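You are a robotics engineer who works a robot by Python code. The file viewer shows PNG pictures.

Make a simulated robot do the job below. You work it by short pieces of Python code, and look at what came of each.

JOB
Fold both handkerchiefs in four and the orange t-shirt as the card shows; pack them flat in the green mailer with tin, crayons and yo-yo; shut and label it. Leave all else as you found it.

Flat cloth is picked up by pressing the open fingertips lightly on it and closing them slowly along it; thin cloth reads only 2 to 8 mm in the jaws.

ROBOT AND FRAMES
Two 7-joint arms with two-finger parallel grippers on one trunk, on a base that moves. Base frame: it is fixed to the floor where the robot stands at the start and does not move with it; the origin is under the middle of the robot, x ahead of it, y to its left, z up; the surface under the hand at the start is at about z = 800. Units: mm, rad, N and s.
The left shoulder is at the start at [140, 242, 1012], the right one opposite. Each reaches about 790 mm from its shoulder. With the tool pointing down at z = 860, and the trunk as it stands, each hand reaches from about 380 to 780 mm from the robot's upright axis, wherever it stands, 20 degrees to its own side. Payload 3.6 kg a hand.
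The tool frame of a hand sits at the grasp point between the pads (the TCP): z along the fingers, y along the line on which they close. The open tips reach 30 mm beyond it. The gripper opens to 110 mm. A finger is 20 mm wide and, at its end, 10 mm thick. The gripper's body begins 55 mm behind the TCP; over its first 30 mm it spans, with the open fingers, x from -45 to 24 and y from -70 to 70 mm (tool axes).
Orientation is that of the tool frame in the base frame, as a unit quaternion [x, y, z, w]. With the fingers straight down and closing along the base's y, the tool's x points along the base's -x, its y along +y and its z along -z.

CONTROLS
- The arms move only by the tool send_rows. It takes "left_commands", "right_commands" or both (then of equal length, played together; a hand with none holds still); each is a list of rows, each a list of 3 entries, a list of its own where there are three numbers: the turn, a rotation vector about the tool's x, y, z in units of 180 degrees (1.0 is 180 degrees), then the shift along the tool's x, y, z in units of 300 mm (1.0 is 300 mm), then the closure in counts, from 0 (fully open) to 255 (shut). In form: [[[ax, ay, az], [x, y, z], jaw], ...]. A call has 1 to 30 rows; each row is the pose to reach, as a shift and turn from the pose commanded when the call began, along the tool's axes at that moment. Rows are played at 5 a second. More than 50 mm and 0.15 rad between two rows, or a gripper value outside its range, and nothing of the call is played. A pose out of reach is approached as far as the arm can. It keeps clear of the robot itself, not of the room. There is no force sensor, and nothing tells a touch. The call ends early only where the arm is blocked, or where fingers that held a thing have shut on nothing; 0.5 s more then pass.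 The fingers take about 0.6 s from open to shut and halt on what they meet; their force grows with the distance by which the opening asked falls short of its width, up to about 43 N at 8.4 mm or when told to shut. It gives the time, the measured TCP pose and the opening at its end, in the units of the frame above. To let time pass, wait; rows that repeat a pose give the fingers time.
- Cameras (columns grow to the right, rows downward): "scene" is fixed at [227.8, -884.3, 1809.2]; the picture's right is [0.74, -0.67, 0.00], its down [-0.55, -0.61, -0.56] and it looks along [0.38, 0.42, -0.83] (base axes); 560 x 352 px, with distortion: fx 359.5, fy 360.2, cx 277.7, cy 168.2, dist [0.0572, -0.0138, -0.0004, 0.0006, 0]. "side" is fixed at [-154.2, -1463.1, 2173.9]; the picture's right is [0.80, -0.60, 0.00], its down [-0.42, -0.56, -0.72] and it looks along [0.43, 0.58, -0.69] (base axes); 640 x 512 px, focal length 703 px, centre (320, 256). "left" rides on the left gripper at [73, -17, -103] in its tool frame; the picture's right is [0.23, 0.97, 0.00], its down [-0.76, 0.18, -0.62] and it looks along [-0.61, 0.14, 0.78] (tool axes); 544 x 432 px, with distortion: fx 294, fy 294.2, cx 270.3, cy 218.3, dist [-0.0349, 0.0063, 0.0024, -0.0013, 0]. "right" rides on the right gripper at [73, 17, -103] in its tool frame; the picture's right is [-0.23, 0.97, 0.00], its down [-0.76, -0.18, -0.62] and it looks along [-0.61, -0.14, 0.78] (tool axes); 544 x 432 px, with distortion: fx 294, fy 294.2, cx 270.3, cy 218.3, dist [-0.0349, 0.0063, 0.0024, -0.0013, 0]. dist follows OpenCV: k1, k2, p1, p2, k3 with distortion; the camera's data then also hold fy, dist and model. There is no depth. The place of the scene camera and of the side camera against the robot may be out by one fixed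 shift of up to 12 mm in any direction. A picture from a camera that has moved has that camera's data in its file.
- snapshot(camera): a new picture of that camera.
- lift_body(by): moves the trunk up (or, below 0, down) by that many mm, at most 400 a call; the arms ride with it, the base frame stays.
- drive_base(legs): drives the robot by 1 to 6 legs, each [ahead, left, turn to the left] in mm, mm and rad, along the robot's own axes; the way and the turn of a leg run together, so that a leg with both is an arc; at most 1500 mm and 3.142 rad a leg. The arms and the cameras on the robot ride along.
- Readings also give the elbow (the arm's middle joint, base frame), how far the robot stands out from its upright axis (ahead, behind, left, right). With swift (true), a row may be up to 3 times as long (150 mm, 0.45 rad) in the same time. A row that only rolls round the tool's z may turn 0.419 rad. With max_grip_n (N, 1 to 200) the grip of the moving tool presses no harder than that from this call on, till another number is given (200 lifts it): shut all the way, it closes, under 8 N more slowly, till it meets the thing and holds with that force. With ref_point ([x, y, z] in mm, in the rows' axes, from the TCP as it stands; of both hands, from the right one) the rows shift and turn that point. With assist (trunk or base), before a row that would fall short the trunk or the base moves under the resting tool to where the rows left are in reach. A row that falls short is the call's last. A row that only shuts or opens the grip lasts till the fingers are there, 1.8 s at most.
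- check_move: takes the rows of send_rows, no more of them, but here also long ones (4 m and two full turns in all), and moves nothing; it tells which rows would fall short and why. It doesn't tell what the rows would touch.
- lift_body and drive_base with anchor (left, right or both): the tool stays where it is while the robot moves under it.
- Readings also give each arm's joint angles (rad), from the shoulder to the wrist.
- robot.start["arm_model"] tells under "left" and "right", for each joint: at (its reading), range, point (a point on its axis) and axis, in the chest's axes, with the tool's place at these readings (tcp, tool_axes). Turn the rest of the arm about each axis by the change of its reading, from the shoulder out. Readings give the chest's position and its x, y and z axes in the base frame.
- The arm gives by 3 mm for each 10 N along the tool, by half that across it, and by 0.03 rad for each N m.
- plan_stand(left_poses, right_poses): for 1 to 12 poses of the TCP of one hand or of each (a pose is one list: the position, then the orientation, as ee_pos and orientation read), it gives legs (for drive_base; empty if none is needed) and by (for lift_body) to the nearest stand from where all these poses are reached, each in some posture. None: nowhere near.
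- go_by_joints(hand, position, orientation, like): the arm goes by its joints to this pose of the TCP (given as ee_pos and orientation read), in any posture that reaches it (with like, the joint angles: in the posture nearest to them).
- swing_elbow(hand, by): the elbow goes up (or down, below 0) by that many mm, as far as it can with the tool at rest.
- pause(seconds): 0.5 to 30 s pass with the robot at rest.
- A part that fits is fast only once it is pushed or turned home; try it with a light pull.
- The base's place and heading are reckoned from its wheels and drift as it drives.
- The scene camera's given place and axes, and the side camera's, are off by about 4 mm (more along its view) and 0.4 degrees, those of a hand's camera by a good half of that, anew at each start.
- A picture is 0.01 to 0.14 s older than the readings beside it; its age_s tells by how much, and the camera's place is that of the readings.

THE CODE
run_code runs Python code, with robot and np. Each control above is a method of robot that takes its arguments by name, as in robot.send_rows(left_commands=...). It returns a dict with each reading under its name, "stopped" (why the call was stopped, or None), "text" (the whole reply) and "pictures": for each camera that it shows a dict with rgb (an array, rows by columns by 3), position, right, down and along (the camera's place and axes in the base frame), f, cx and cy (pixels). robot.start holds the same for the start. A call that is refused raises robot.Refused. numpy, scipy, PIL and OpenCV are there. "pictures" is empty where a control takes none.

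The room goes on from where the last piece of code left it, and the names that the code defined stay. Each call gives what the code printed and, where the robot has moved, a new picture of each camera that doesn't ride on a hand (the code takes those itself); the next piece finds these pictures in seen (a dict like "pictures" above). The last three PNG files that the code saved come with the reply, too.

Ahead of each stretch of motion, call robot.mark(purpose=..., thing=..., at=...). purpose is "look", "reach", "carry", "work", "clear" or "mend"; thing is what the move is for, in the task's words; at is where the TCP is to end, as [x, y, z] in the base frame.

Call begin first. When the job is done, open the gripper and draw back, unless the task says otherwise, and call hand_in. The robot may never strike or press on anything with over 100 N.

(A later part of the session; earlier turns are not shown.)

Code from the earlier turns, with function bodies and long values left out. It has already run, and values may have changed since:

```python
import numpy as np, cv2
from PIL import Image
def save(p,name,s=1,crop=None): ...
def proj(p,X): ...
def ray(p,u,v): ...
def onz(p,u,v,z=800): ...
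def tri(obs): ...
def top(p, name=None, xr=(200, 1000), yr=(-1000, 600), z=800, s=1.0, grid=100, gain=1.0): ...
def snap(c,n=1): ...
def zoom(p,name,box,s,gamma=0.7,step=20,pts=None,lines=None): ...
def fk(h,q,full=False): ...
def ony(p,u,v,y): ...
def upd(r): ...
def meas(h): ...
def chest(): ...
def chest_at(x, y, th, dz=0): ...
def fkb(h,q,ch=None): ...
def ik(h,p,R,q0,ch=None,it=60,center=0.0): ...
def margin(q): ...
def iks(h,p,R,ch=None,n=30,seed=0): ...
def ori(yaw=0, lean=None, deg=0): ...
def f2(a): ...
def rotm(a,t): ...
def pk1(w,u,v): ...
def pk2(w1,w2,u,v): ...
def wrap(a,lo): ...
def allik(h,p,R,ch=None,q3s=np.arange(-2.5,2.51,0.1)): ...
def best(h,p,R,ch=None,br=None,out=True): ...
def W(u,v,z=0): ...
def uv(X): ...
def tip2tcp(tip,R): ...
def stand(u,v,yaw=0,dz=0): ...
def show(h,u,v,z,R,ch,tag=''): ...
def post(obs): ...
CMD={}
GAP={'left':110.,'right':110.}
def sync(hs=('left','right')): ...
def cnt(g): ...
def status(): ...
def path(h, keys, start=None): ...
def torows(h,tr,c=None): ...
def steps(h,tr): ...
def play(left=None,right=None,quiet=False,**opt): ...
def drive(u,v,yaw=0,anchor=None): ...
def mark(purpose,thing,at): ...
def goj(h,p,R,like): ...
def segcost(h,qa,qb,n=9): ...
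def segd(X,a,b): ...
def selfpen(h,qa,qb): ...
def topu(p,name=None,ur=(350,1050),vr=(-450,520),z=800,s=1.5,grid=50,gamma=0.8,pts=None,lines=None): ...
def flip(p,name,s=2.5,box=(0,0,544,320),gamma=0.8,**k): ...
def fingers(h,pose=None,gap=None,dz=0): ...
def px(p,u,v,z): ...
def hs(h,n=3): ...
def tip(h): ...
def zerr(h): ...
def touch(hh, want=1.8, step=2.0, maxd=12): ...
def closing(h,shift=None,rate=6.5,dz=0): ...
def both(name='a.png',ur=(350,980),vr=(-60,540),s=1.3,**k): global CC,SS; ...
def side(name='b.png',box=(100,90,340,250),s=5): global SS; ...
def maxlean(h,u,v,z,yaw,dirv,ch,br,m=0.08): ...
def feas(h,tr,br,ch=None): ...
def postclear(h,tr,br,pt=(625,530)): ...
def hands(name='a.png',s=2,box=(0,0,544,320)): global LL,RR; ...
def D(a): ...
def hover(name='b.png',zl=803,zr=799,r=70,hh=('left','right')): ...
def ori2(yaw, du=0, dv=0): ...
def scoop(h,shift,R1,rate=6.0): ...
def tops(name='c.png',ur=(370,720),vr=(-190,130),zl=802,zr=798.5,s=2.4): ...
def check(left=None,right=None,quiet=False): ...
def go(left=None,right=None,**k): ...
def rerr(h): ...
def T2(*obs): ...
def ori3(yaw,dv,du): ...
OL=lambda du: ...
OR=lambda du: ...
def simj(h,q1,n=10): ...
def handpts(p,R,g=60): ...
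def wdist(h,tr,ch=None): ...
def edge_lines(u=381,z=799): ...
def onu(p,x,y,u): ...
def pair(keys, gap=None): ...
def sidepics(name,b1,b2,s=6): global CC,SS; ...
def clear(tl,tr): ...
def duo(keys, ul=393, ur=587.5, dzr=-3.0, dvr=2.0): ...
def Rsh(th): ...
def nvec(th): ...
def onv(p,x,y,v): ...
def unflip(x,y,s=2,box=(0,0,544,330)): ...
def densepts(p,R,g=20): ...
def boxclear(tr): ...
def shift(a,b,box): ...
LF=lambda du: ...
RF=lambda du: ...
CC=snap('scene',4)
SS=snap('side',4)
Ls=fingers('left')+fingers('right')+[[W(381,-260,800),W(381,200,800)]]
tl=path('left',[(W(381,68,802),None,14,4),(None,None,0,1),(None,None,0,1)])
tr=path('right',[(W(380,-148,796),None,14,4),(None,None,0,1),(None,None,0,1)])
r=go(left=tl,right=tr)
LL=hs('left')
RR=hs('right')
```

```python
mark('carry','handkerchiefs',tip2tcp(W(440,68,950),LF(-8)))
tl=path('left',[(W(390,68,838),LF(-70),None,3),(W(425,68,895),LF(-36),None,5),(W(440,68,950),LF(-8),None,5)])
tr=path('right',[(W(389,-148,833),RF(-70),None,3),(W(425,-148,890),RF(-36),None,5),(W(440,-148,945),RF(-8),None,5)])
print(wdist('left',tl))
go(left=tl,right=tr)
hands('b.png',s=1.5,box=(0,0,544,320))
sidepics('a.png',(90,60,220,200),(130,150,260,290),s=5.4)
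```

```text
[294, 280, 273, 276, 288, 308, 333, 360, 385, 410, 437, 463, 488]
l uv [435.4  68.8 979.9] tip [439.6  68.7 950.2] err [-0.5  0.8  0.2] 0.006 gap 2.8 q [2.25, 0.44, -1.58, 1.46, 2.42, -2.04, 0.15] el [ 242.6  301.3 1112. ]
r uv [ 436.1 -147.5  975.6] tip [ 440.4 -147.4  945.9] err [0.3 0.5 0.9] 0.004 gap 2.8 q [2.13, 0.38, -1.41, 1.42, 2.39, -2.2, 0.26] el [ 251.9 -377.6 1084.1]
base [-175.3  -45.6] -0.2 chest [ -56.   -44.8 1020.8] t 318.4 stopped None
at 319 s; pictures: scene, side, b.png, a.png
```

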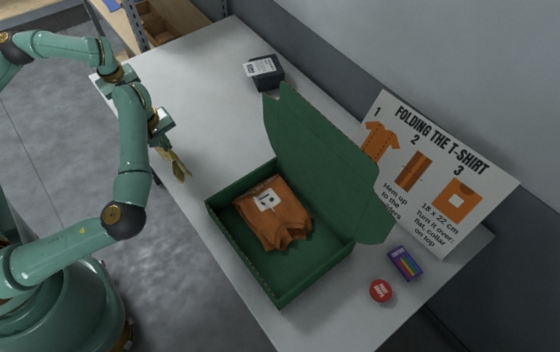

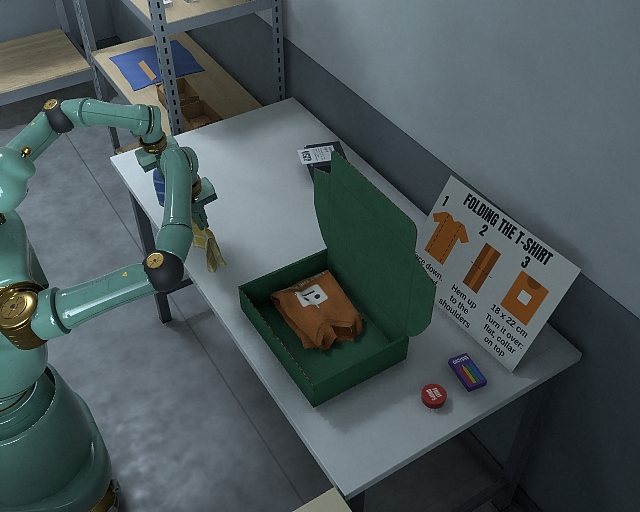

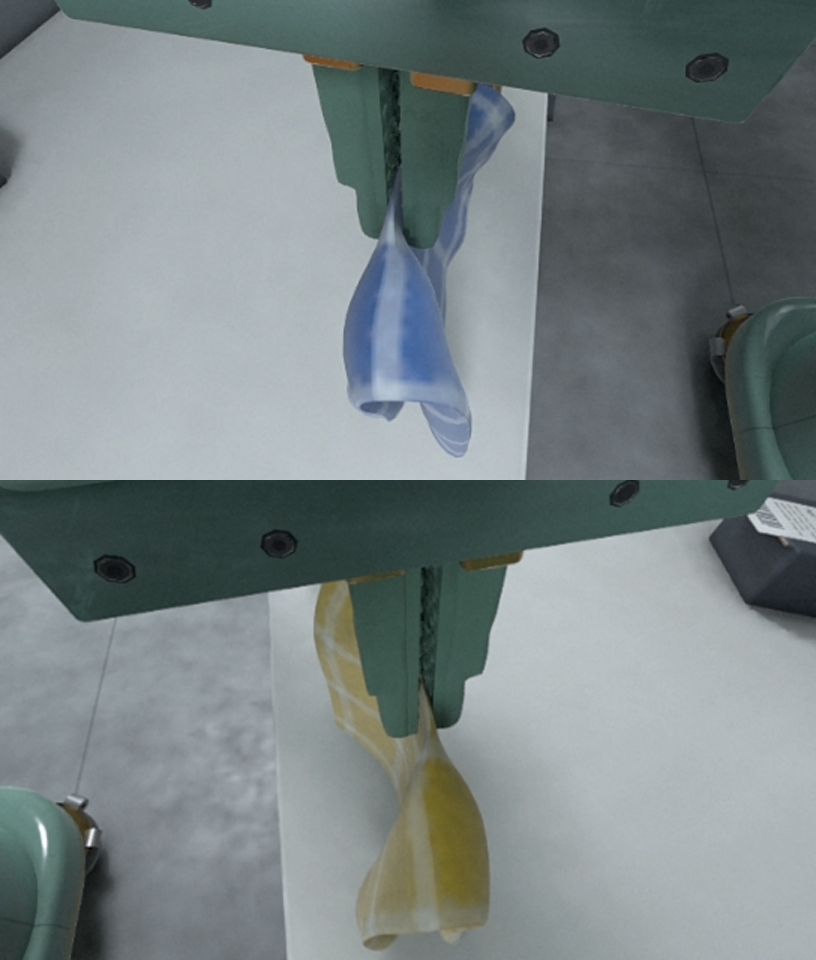

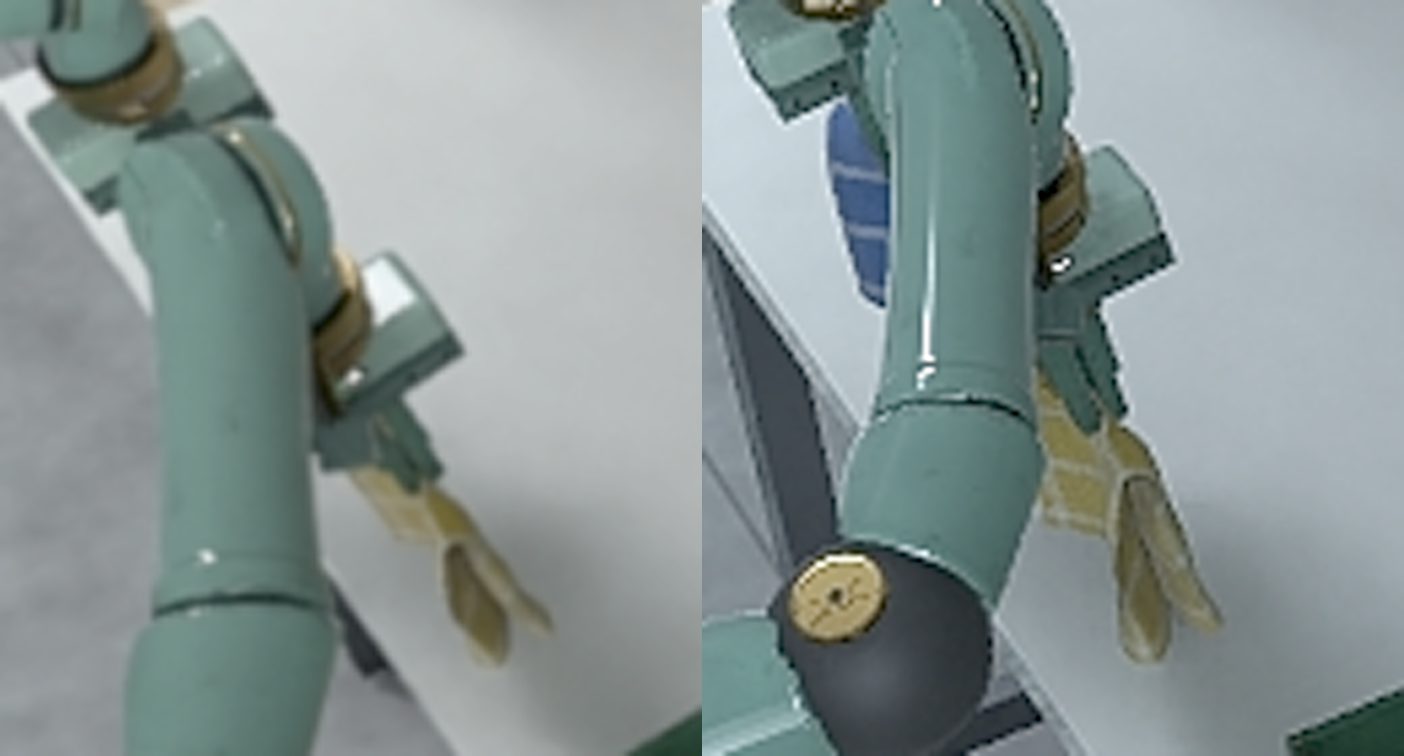

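```python
mark('carry','handkerchiefs',tip2tcp(W(605,-432,1012),RF(-28)))
tl=path('left',[(W(345,184,1008),LF(-15),None,6)])
tr=path('right',[(W(398,-76,1012),RF(-28),None,6)])
go(left=tl,right=tr,quiet=True)
drive(28,-400)
LL=hs('left',1);RR=hs('right',1)
Image.fromarray(np.vstack([flip(LL,None,1.6,(0,0,544,320),gamma=0.6),flip(RR,None,1.6,(0,0,544,320),gamma=0.6)])).save('b.png')
topu(RR,'a.png',ur=(420,730),vr=(-640,-280),z=879,s=2.8,grid=20,gamma=0.6)
sidepics('c.png',(180,110,360,290),(215,200,395,380),s=3.9)
```

```text
l uv [ 535.6 -181.6 1036.7] tip [ 543.3 -181.8 1007.7] err [0. 0. 0.] 0.0 gap 2.8 q [2.48, 0.9, -1.57, 1.96, 2.58, -2.13, 0.25] el [ 349.2   57.7 1131.1]
r uv [ 579.7 -442.  1038.6] tip [ 593.7 -442.1 1012.1] err [0. 0. 0.] 0.0 gap 2.8 q [2.3, 0.29, -1.41, 1.7, 2.22, -2.11, 0.54] el [ 433.9 -717.  1137. ]
base [  19.4 -407.3] -1.2 chest [ 140.1 -406.5 1020.9] t 325.0 stopped None
at 326 s; pictures: scene, side, b.png, a.png, c.png
```

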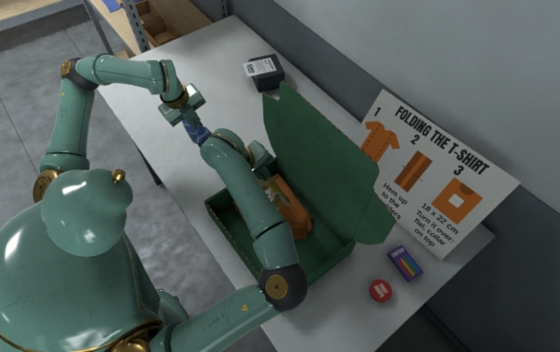

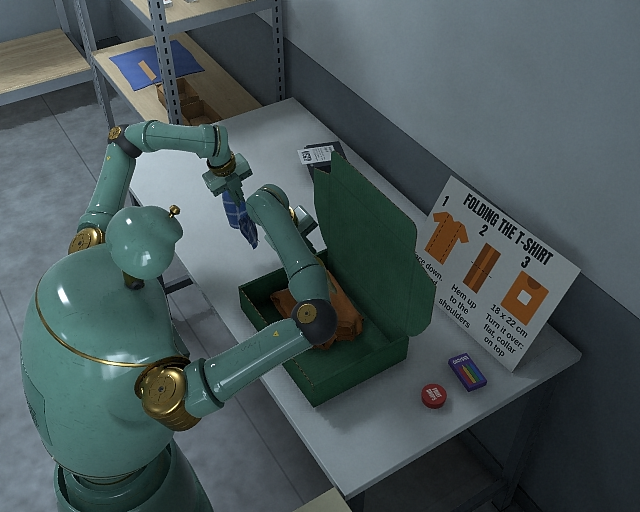

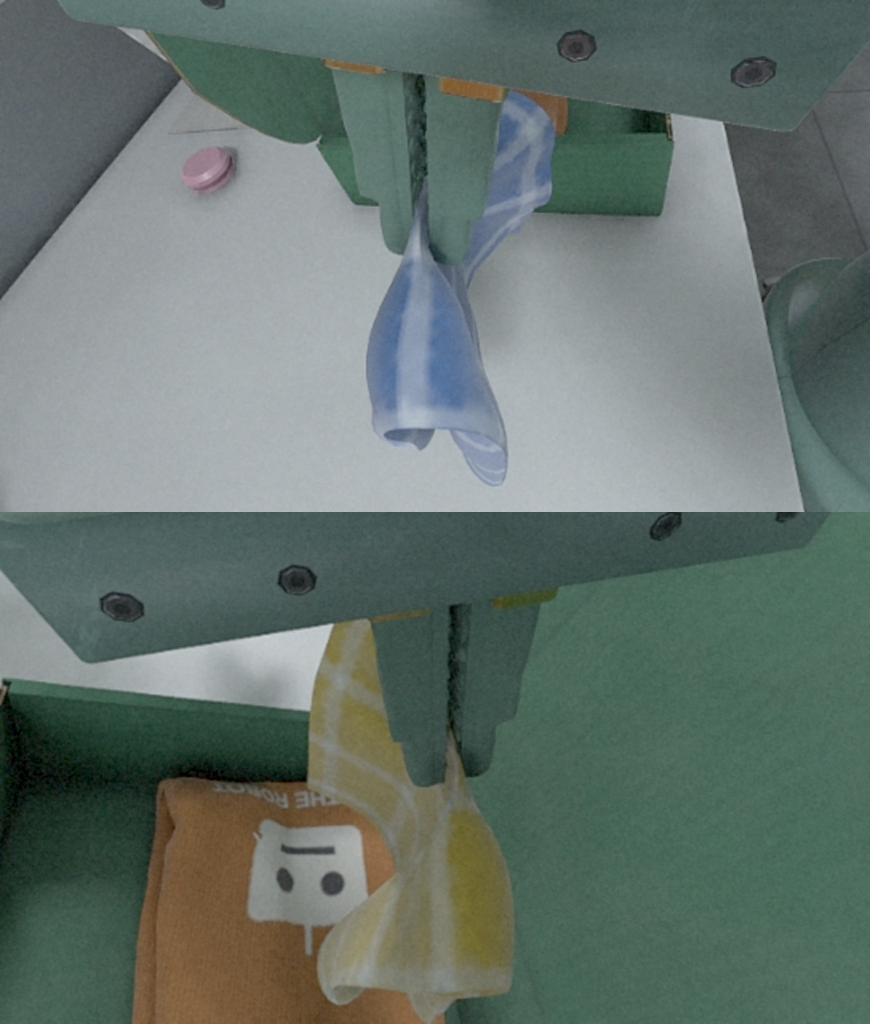

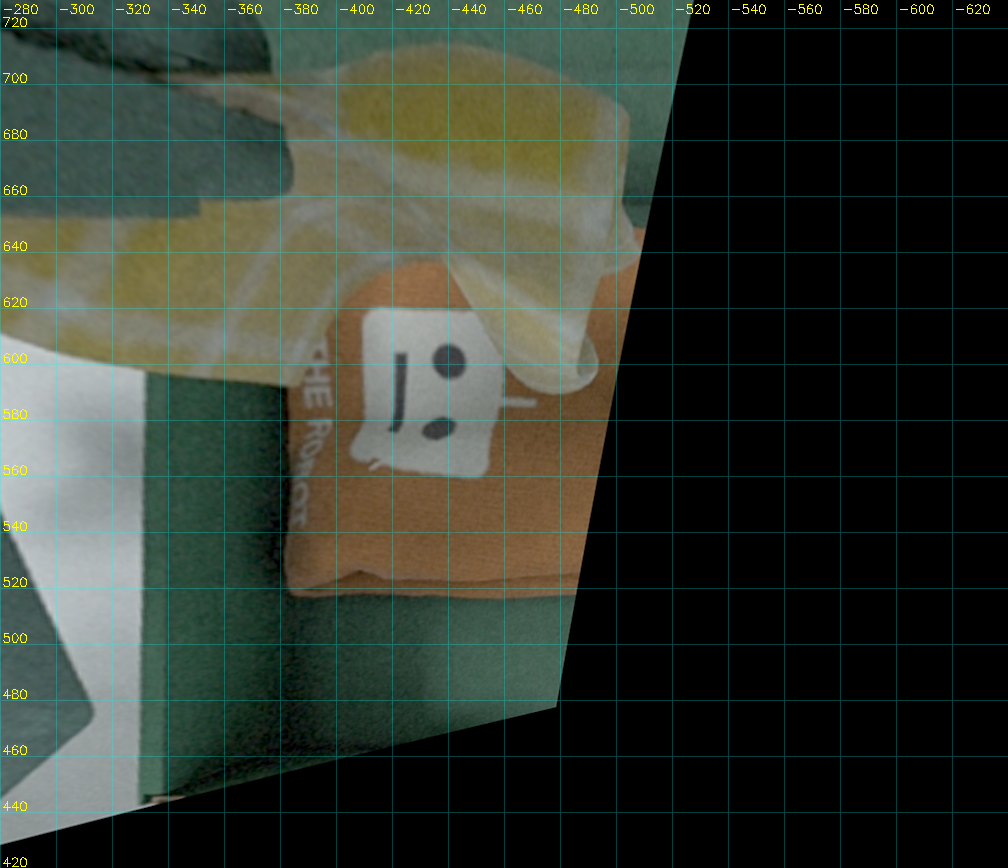

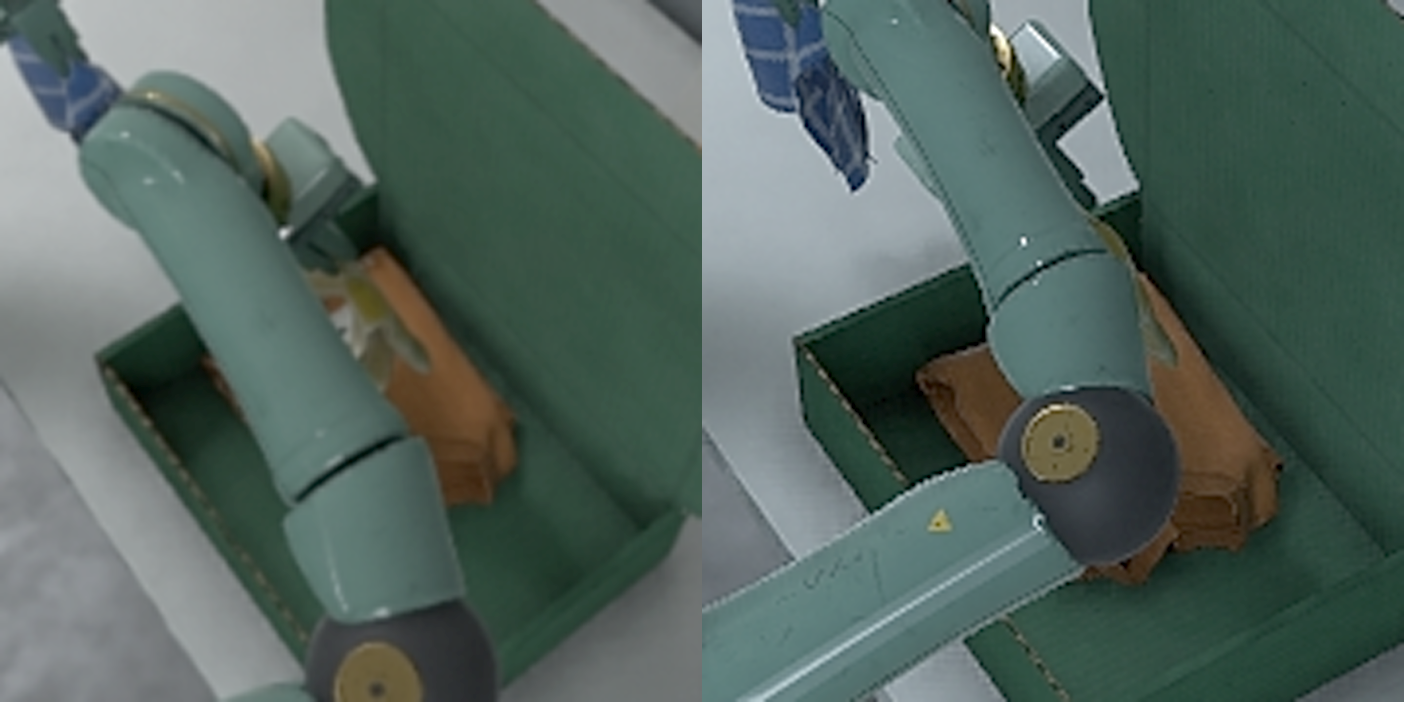

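```python
BOX=dict(u0=444,u1=703,v0=-672,v1=-338,top=879)
vy=-425
mark('carry','yellow handkerchief',tip2tcp(W(543,vy,840),RF(-18)))
tr=path('right',[(W(660,-430,975),RF(-40),None,3),(W(682,vy,940),RF(-44),None,3),(W(674,vy,922),RF(-44),None,2),(W(640,vy,912),RF(-42),None,3),(W(600,vy,893),RF(-38),None,3),(W(566,vy,868),RF(-30),None,3),(W(548,vy,848),RF(-22),None,2),(W(543,vy,840),RF(-18),None,2)])
bc=np.array(boxclear(tr)); print(bc.min(0),bc[-4:].tolist(),min(clear([CMD['left']+(10,)]*len(tr),tr)))
assert bc.min()>8
go(right=tr)
RR=hs('right',2); flip(RR,'a.png',2,(0,0,544,340),gamma=0.55)
sidepics('c.png',(200,140,340,280),(240,230,380,370),s=5)
```

```text
[20 46 11] [[26, 48, 121], [22, 47, 121], [20, 46, 121], [21, 46, 119]] 153
l uv [ 535.7 -181.8 1036.5] tip [ 543.4 -182.  1007.5] err [ 0.1 -0.2 -0.2] 0.0 gap 2.8 q [2.48, 0.9, -1.57, 1.96, 2.57, -2.13, 0.25] el [ 349.2   58.9 1131. ]
r uv [ 533.6 -425.5  869. ] tip [ 543.  -425.4  840.5] err [-0.1 -0.5  0.5] 0.005 gap 2.8 q [1.98, 0.29, -1.53, 1.92, 1.99, -1.98, 0.69] el [ 459.  -714.8 1037.1]
base [  19.3 -407.3] -1.2 chest [ 140.1 -406.6 1021.1] t 330.7 stopped None
at 331 s; pictures: scene, side, a.png, c.png
```

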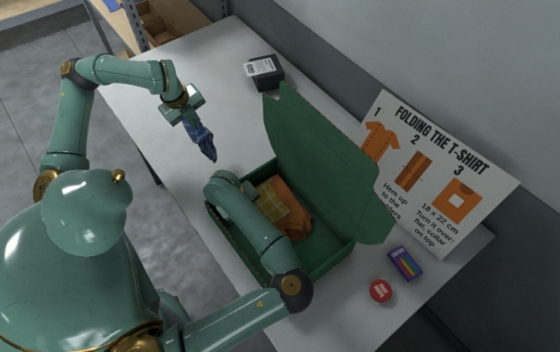

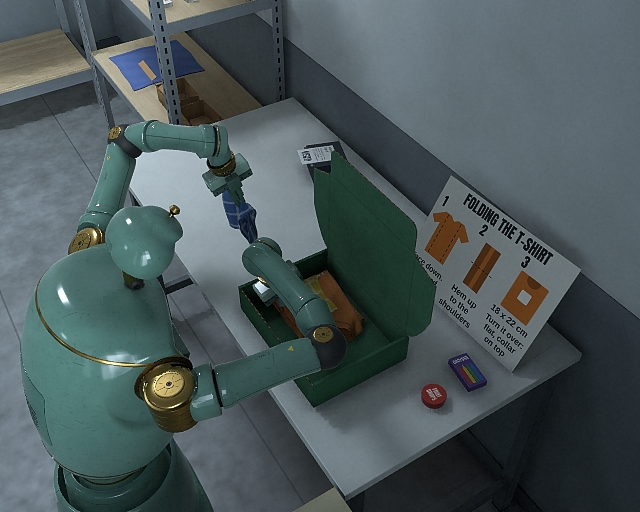

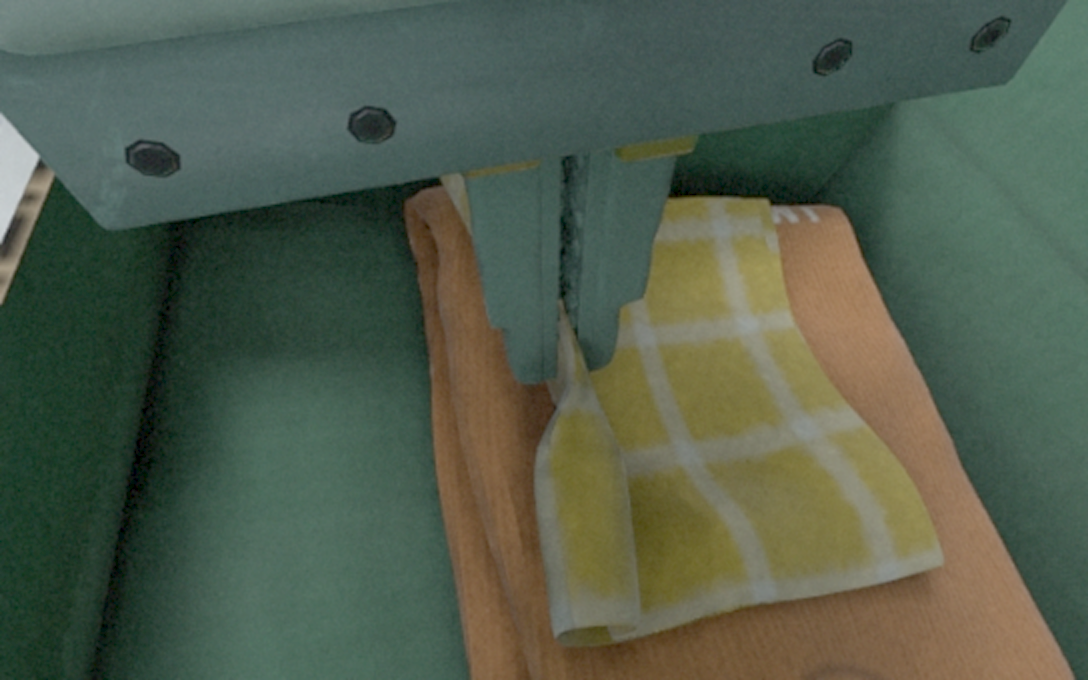

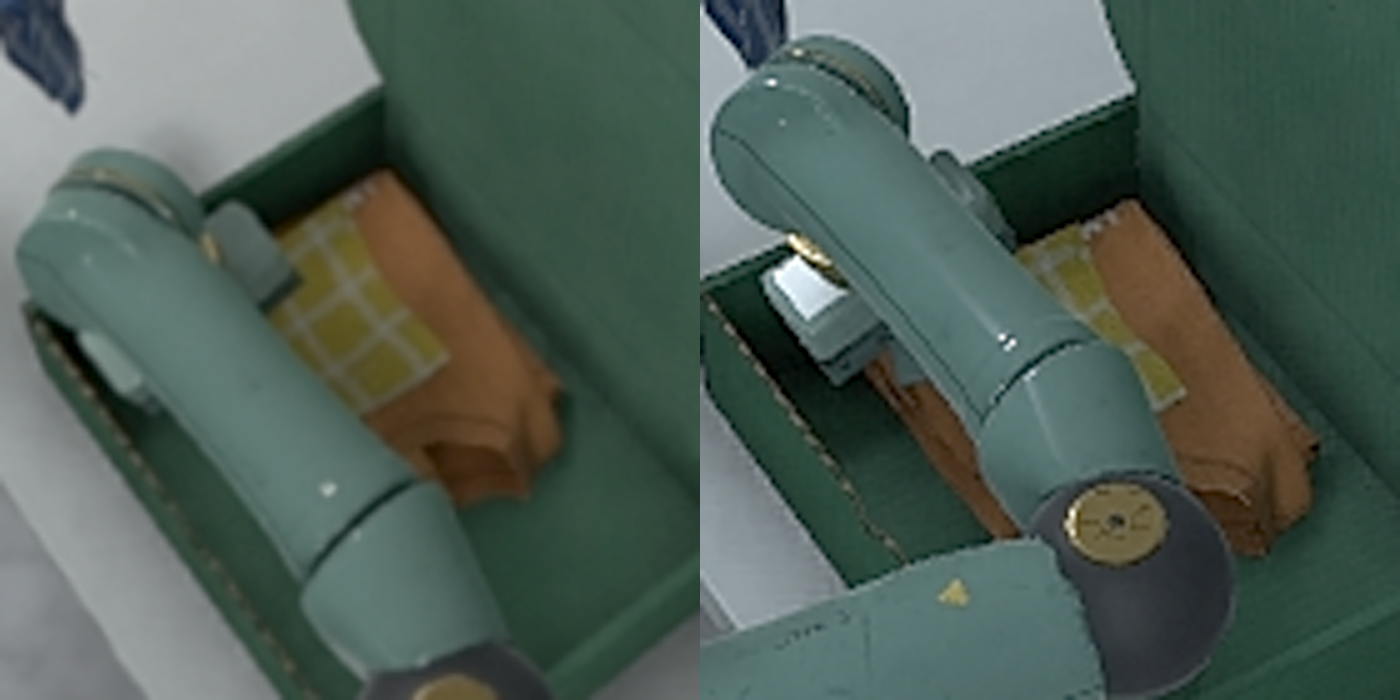

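```python
GAP['right']=13
mark('clear','yellow handkerchief',tip2tcp(W(540,-640,960),RF(-15)))
tr=path('right',[(W(542,vy,841),None,16,1),(W(536,vy,843),None,30,3),(W(526,vy,865),None,32,2),(W(520,-450,920),RF(-16),32,3),(W(530,-560,950),RF(-14),32,4),(W(535,-640,960),RF(-12),32,3)])
tl=path('left',[(None,None,None,8),(W(570,-250,1015),LF(-22),None,3),(W(610,-410,1015),LF(-30),None,5)])
bc=np.array(boxclear(tr)); print(bc.min(0),min(clear(tl,tr)),np.array(boxclear(tl)).min(0))
assert bc.min()>8
go(left=tl,right=tr)
LL=hs('left',1);RR=hs('right',2)
Image.fromarray(np.vstack([flip(LL,None,1.6,(0,0,544,320),gamma=0.6),flip(RR,None,1.6,(0,0,544,320),gamma=0.6)])).save('b.png')
sidepics('c.png',(200,140,340,280),(240,230,380,370),s=5)
```

```text
[ 21  47 117] 140 [183 130  74]
l uv [ 594.4 -410.6 1041.4] tip [ 609.4 -410.6 1015.4] err [-0.6 -0.6  0.4] 0.004 gap 2.8 q [2.42, 0.22, -1.56, 1.61, 2.18, -1.93, 0.46] el [ 435.1 -130.7 1164.8]
r uv [ 528.9 -640.8  989.6] tip [ 535.1 -640.7  960.3] err [ 0.1 -0.8  0.3] 0.004 gap 32.9 q [2.22, 0.91, -1.4, 2.01, 2.52, -2.2, 0.31] el [ 352.2 -880.7 1085.1]
base [  19.3 -407.3] -1.2 chest [ 140.2 -406.6 1020.7] t 334.5 stopped None
at 336 s; pictures: scene, side, b.png, c.png
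```

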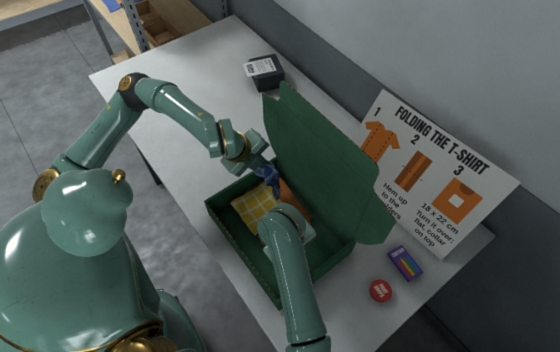

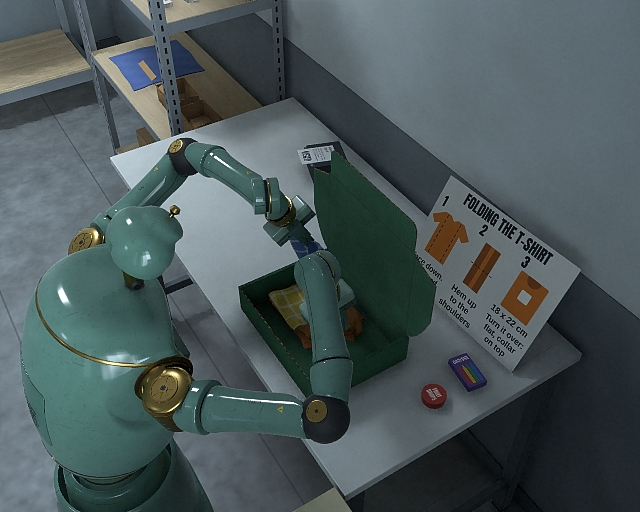

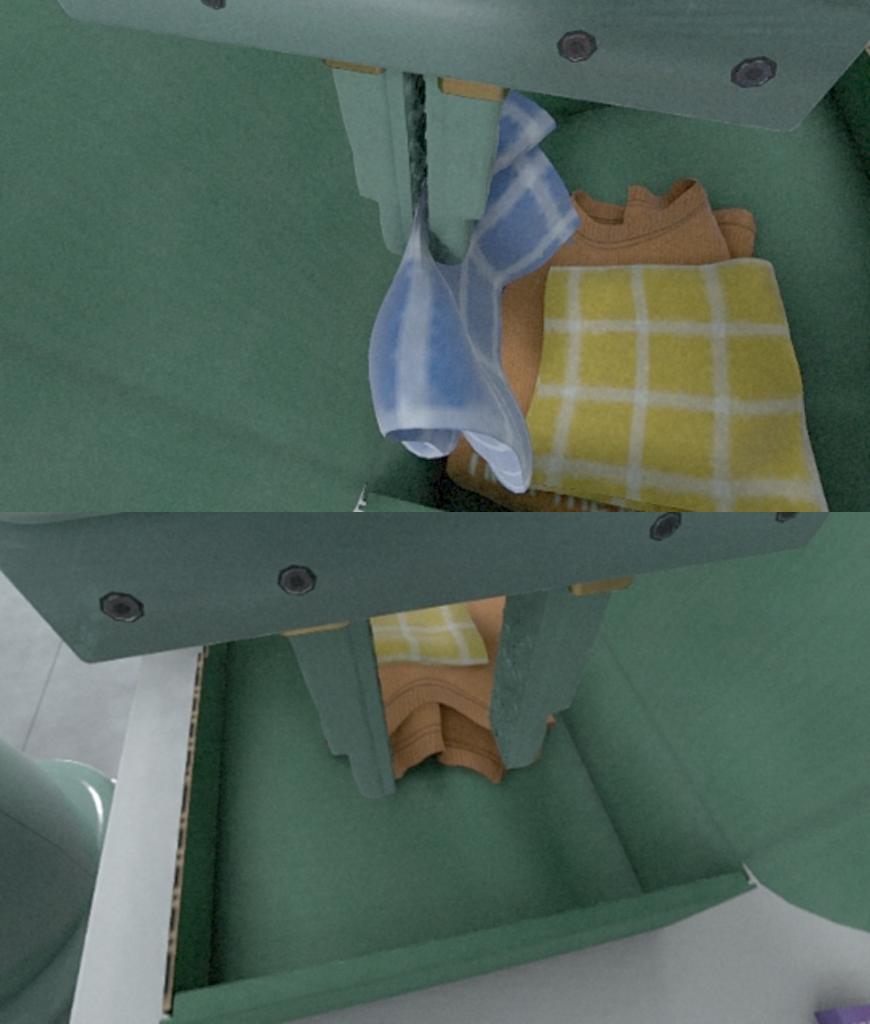

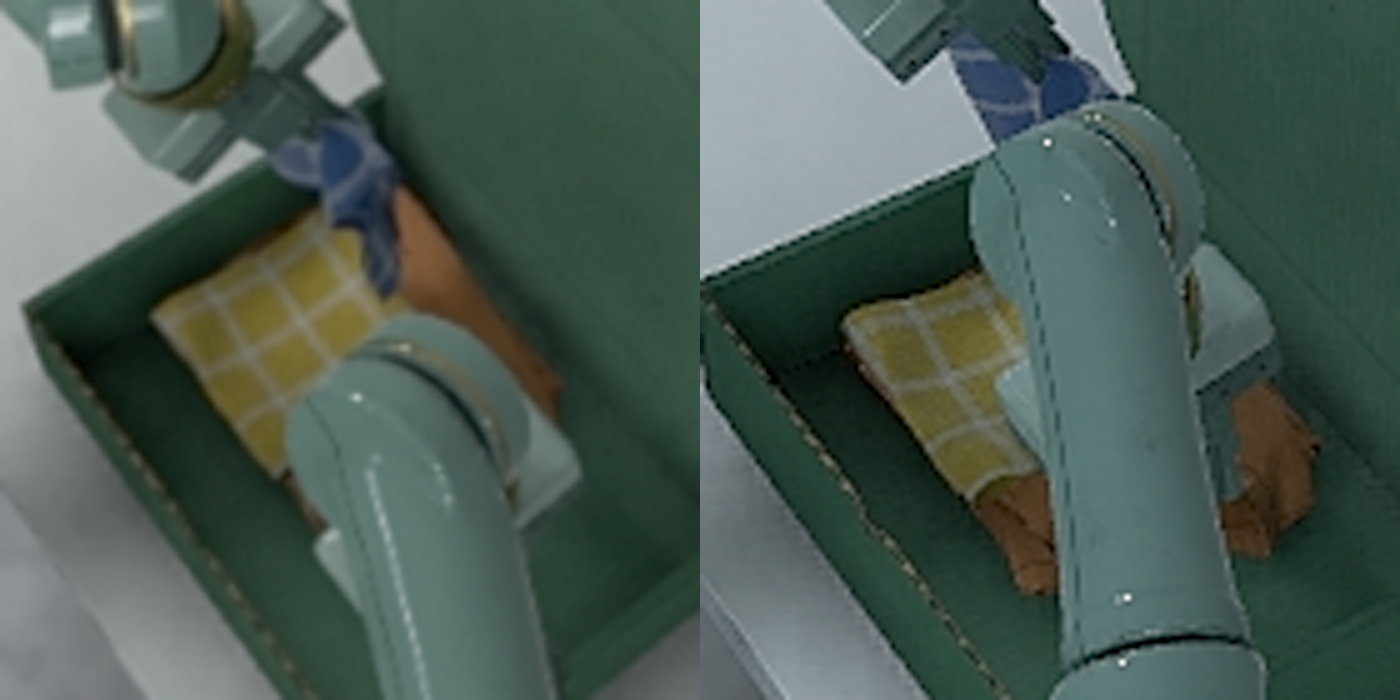

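```python
LL=hs('left',1)
def ufl(x,y,s=1.6,box=(0,0,544,320)): return box[2]-0.5-(x+.5)/s, box[3]-0.5-(y+.5)/s
for x,y in ((578,222),(500,285),(555,128),(520,490),(435,455)): print('blue',uv(onz(LL,*ufl(x,y),905)))
print('yellow far-right corner',T2((LL,*ufl(550,268)),(RR,*ufl(486,662-512))))
print('collar near tip',T2((LL,*ufl(695,182)),(RR,*ufl(397,777-512))),'neck ridge',T2((LL,*ufl(630,187)),(RR,*ufl(443,752-512))),'far tip',T2((LL,*ufl(578,195)),(RR,*ufl(502,780-512))))
Image.fromarray(np.hstack([topu(LL,None,ur=(430,730),vr=(-600,-310),z=828,s=2.4,grid=20,gamma=0.6),topu(RR,None,ur=(430,730),vr=(-710,-420),z=879,s=2.4,grid=20,gamma=0.6)])).save('a.png')
```

```text
blue [ 598.4 -485.6  905. ]
blue [ 639.4 -449.   905. ]
blue [ 617.3 -562.8  905. ]
blue [ 615.5 -356.8  905. ]
blue [ 658.2 -363.4  905. ]
yellow far-right corner ([636.7723577381855, -496.53206797361963, 835.852826823673], [2.4, 2.4])
collar near tip ([548.825739855343, -574.1675374676427, 815.3408644813702], [4.7, 4.7]) neck ridge ([585.4774707304509, -566.1534807894038, 827.2612340214497], [1.1, 1.1]) far tip ([630.7188861136268, -580.8872663482248, 806.2169730572405], [1.7, 1.7])
at 336 s; pictures: a.png
```

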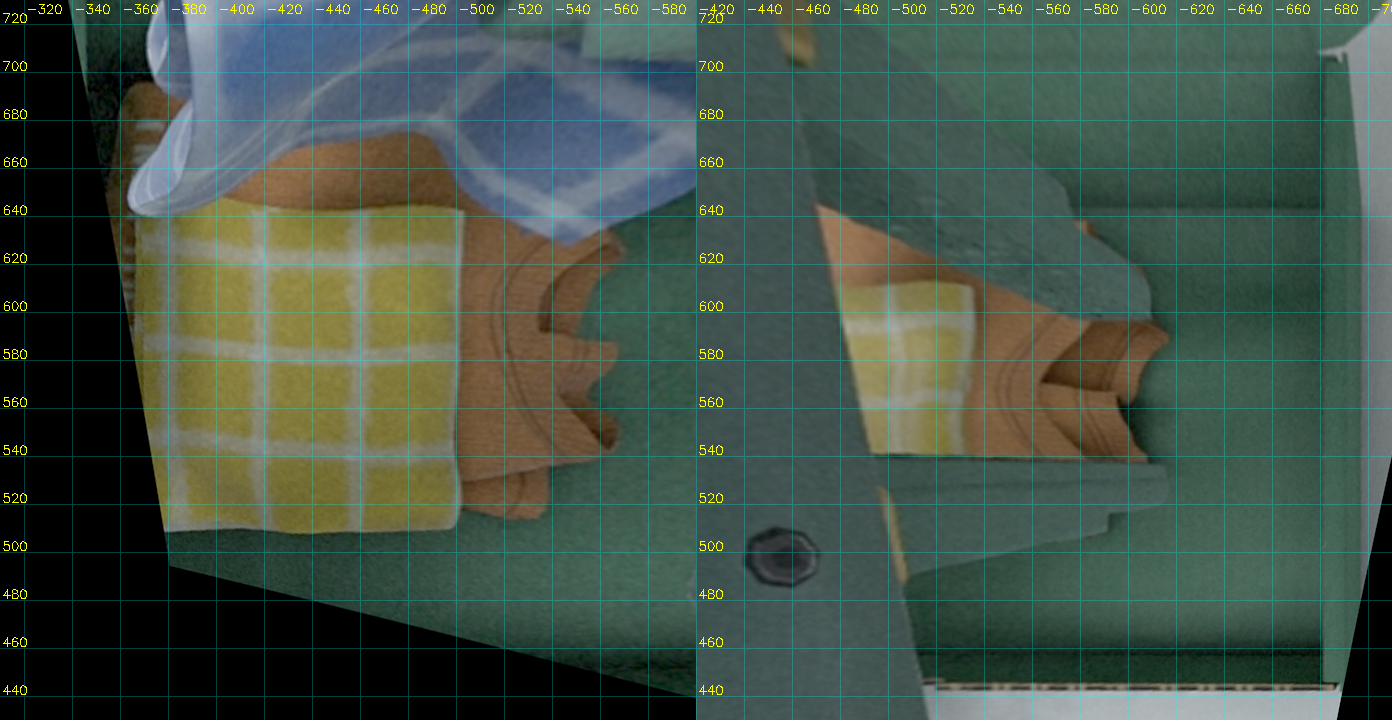

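```python
BOX=dict(u0=444,u1=705,v0=-680,v1=-342,top=883)
vb=-433
mark('carry','blue handkerchief',tip2tcp(W(548,vb,860),LF(-24)))
tl=path('left',[(W(655,-428,990),LF(-38),None,3),(W(678,vb,962),LF(-42),None,3),(W(672,vb,944),LF(-42),None,2),(W(640,vb,934),LF(-42),None,3),(W(602,vb,915),LF(-38),None,3),(W(570,vb,889),LF(-32),None,3),(W(553,vb,869),LF(-27),None,2),(W(548,vb,860),LF(-24),None,2)])
bc=np.array(boxclear(tl)); print(bc.min(0),min(clear(tl,[CMD['right']+(32,)]*len(tl))))
assert bc.min()>8
go(left=tl)
LL=hs('left',2); flip(LL,'a.png',2,(0,0,544,340),gamma=0.55)
sidepics('c.png',(200,140,340,280),(240,230,380,370),s=5)
```

```text
[26 65 17] 117
l uv [ 535.9 -433.8  887.3] tip [ 548.1 -433.8  859.9] err [ 0.1 -0.8 -0.1] 0.001 gap 2.8 q [2.2, 0.17, -1.7, 1.88, 1.96, -1.78, 0.73] el [ 463.7 -147.1 1101. ]
r uv [ 529.  -640.7  989.4] tip [ 535.2 -640.7  960.1] err [ 0.2 -0.7  0.1] 0.003 gap 32.9 q [2.22, 0.9, -1.4, 2.01, 2.52, -2.2, 0.31] el [ 353.1 -880.7 1084.8]
base [  19.3 -407.3] -1.2 chest [ 140.3 -407.  1020.7] t 340.2 stopped None
at 340 s; pictures: scene, side, a.png, c.png
```

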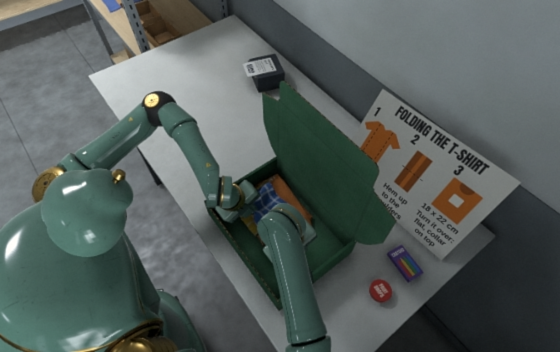

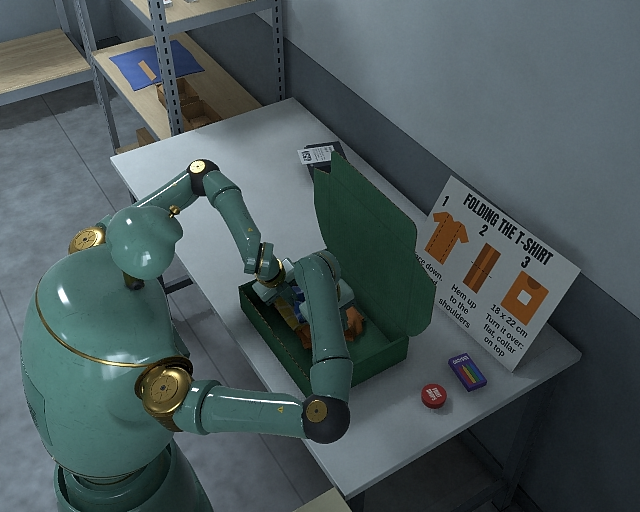

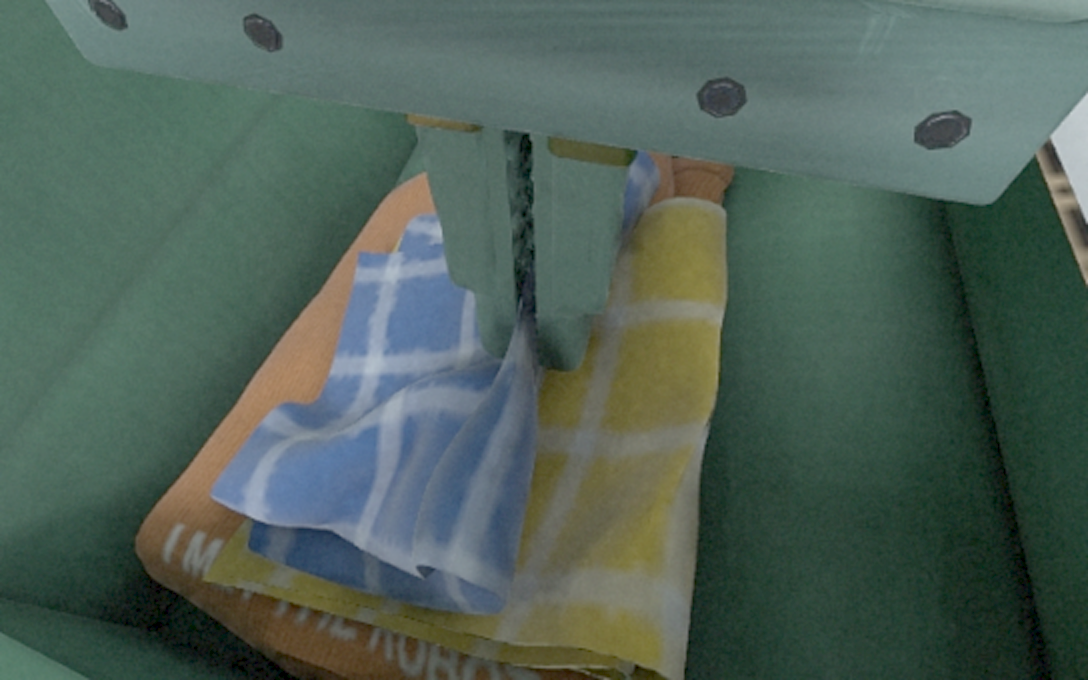

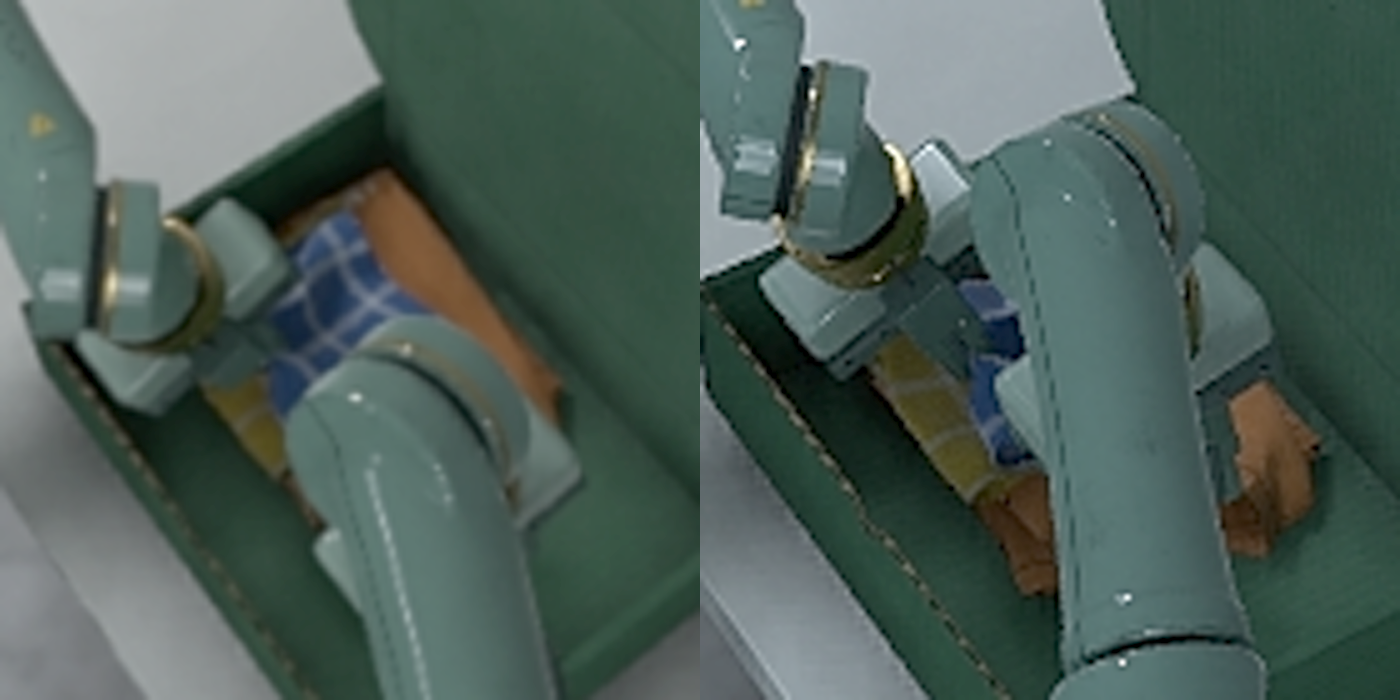

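```python
GAP['left']=13
mark('clear','blue handkerchief',tip2tcp(W(570,-390,950),LF(-12)))
tl=path('left',[(W(546,vb,859),None,16,1),(W(538,vb,859),None,30,3),(W(524,vb,876),None,32,2),(W(530,-420,925),LF(-18),40,3),(W(570,-390,955),LF(-12),60,3)])
bc=np.array(boxclear(tl)); print(bc.min(0))
assert bc.min()>8
go(left=tl)
LL=hs('left',2); flip(LL,'a.png',2,(0,0,544,340),gamma=0.55)
topu(LL,'b.png',ur=(470,730),vr=(-600,-330),z=842,s=3.4,grid=20,gamma=0.6)
sidepics('c.png',(200,140,340,280),(240,230,380,370),s=5)
```

```text
[25 64 84]
l uv [ 563.9 -390.2  985.1] tip [ 570.  -390.4  955.7] err [ 0.1 -0.2  0.8] 0.006 gap 59.8 q [2.33, 0.28, -1.58, 1.64, 2.42, -1.96, 0.45] el [ 446.6 -112.5 1137.9]
r uv [ 528.8 -640.6  989.5] tip [ 535.1 -640.6  960.2] err [ 0.1 -0.6  0.2] 0.003 gap 32.9 q [2.22, 0.9, -1.4, 2.01, 2.52, -2.2, 0.31] el [ 353.1 -880.7 1084.8]
base [  19.3 -407.3] -1.2 chest [ 140.5 -406.8 1020.1] t 343.1 stopped None
at 343 s; pictures: scene, side, a.png, b.png, c.png
```

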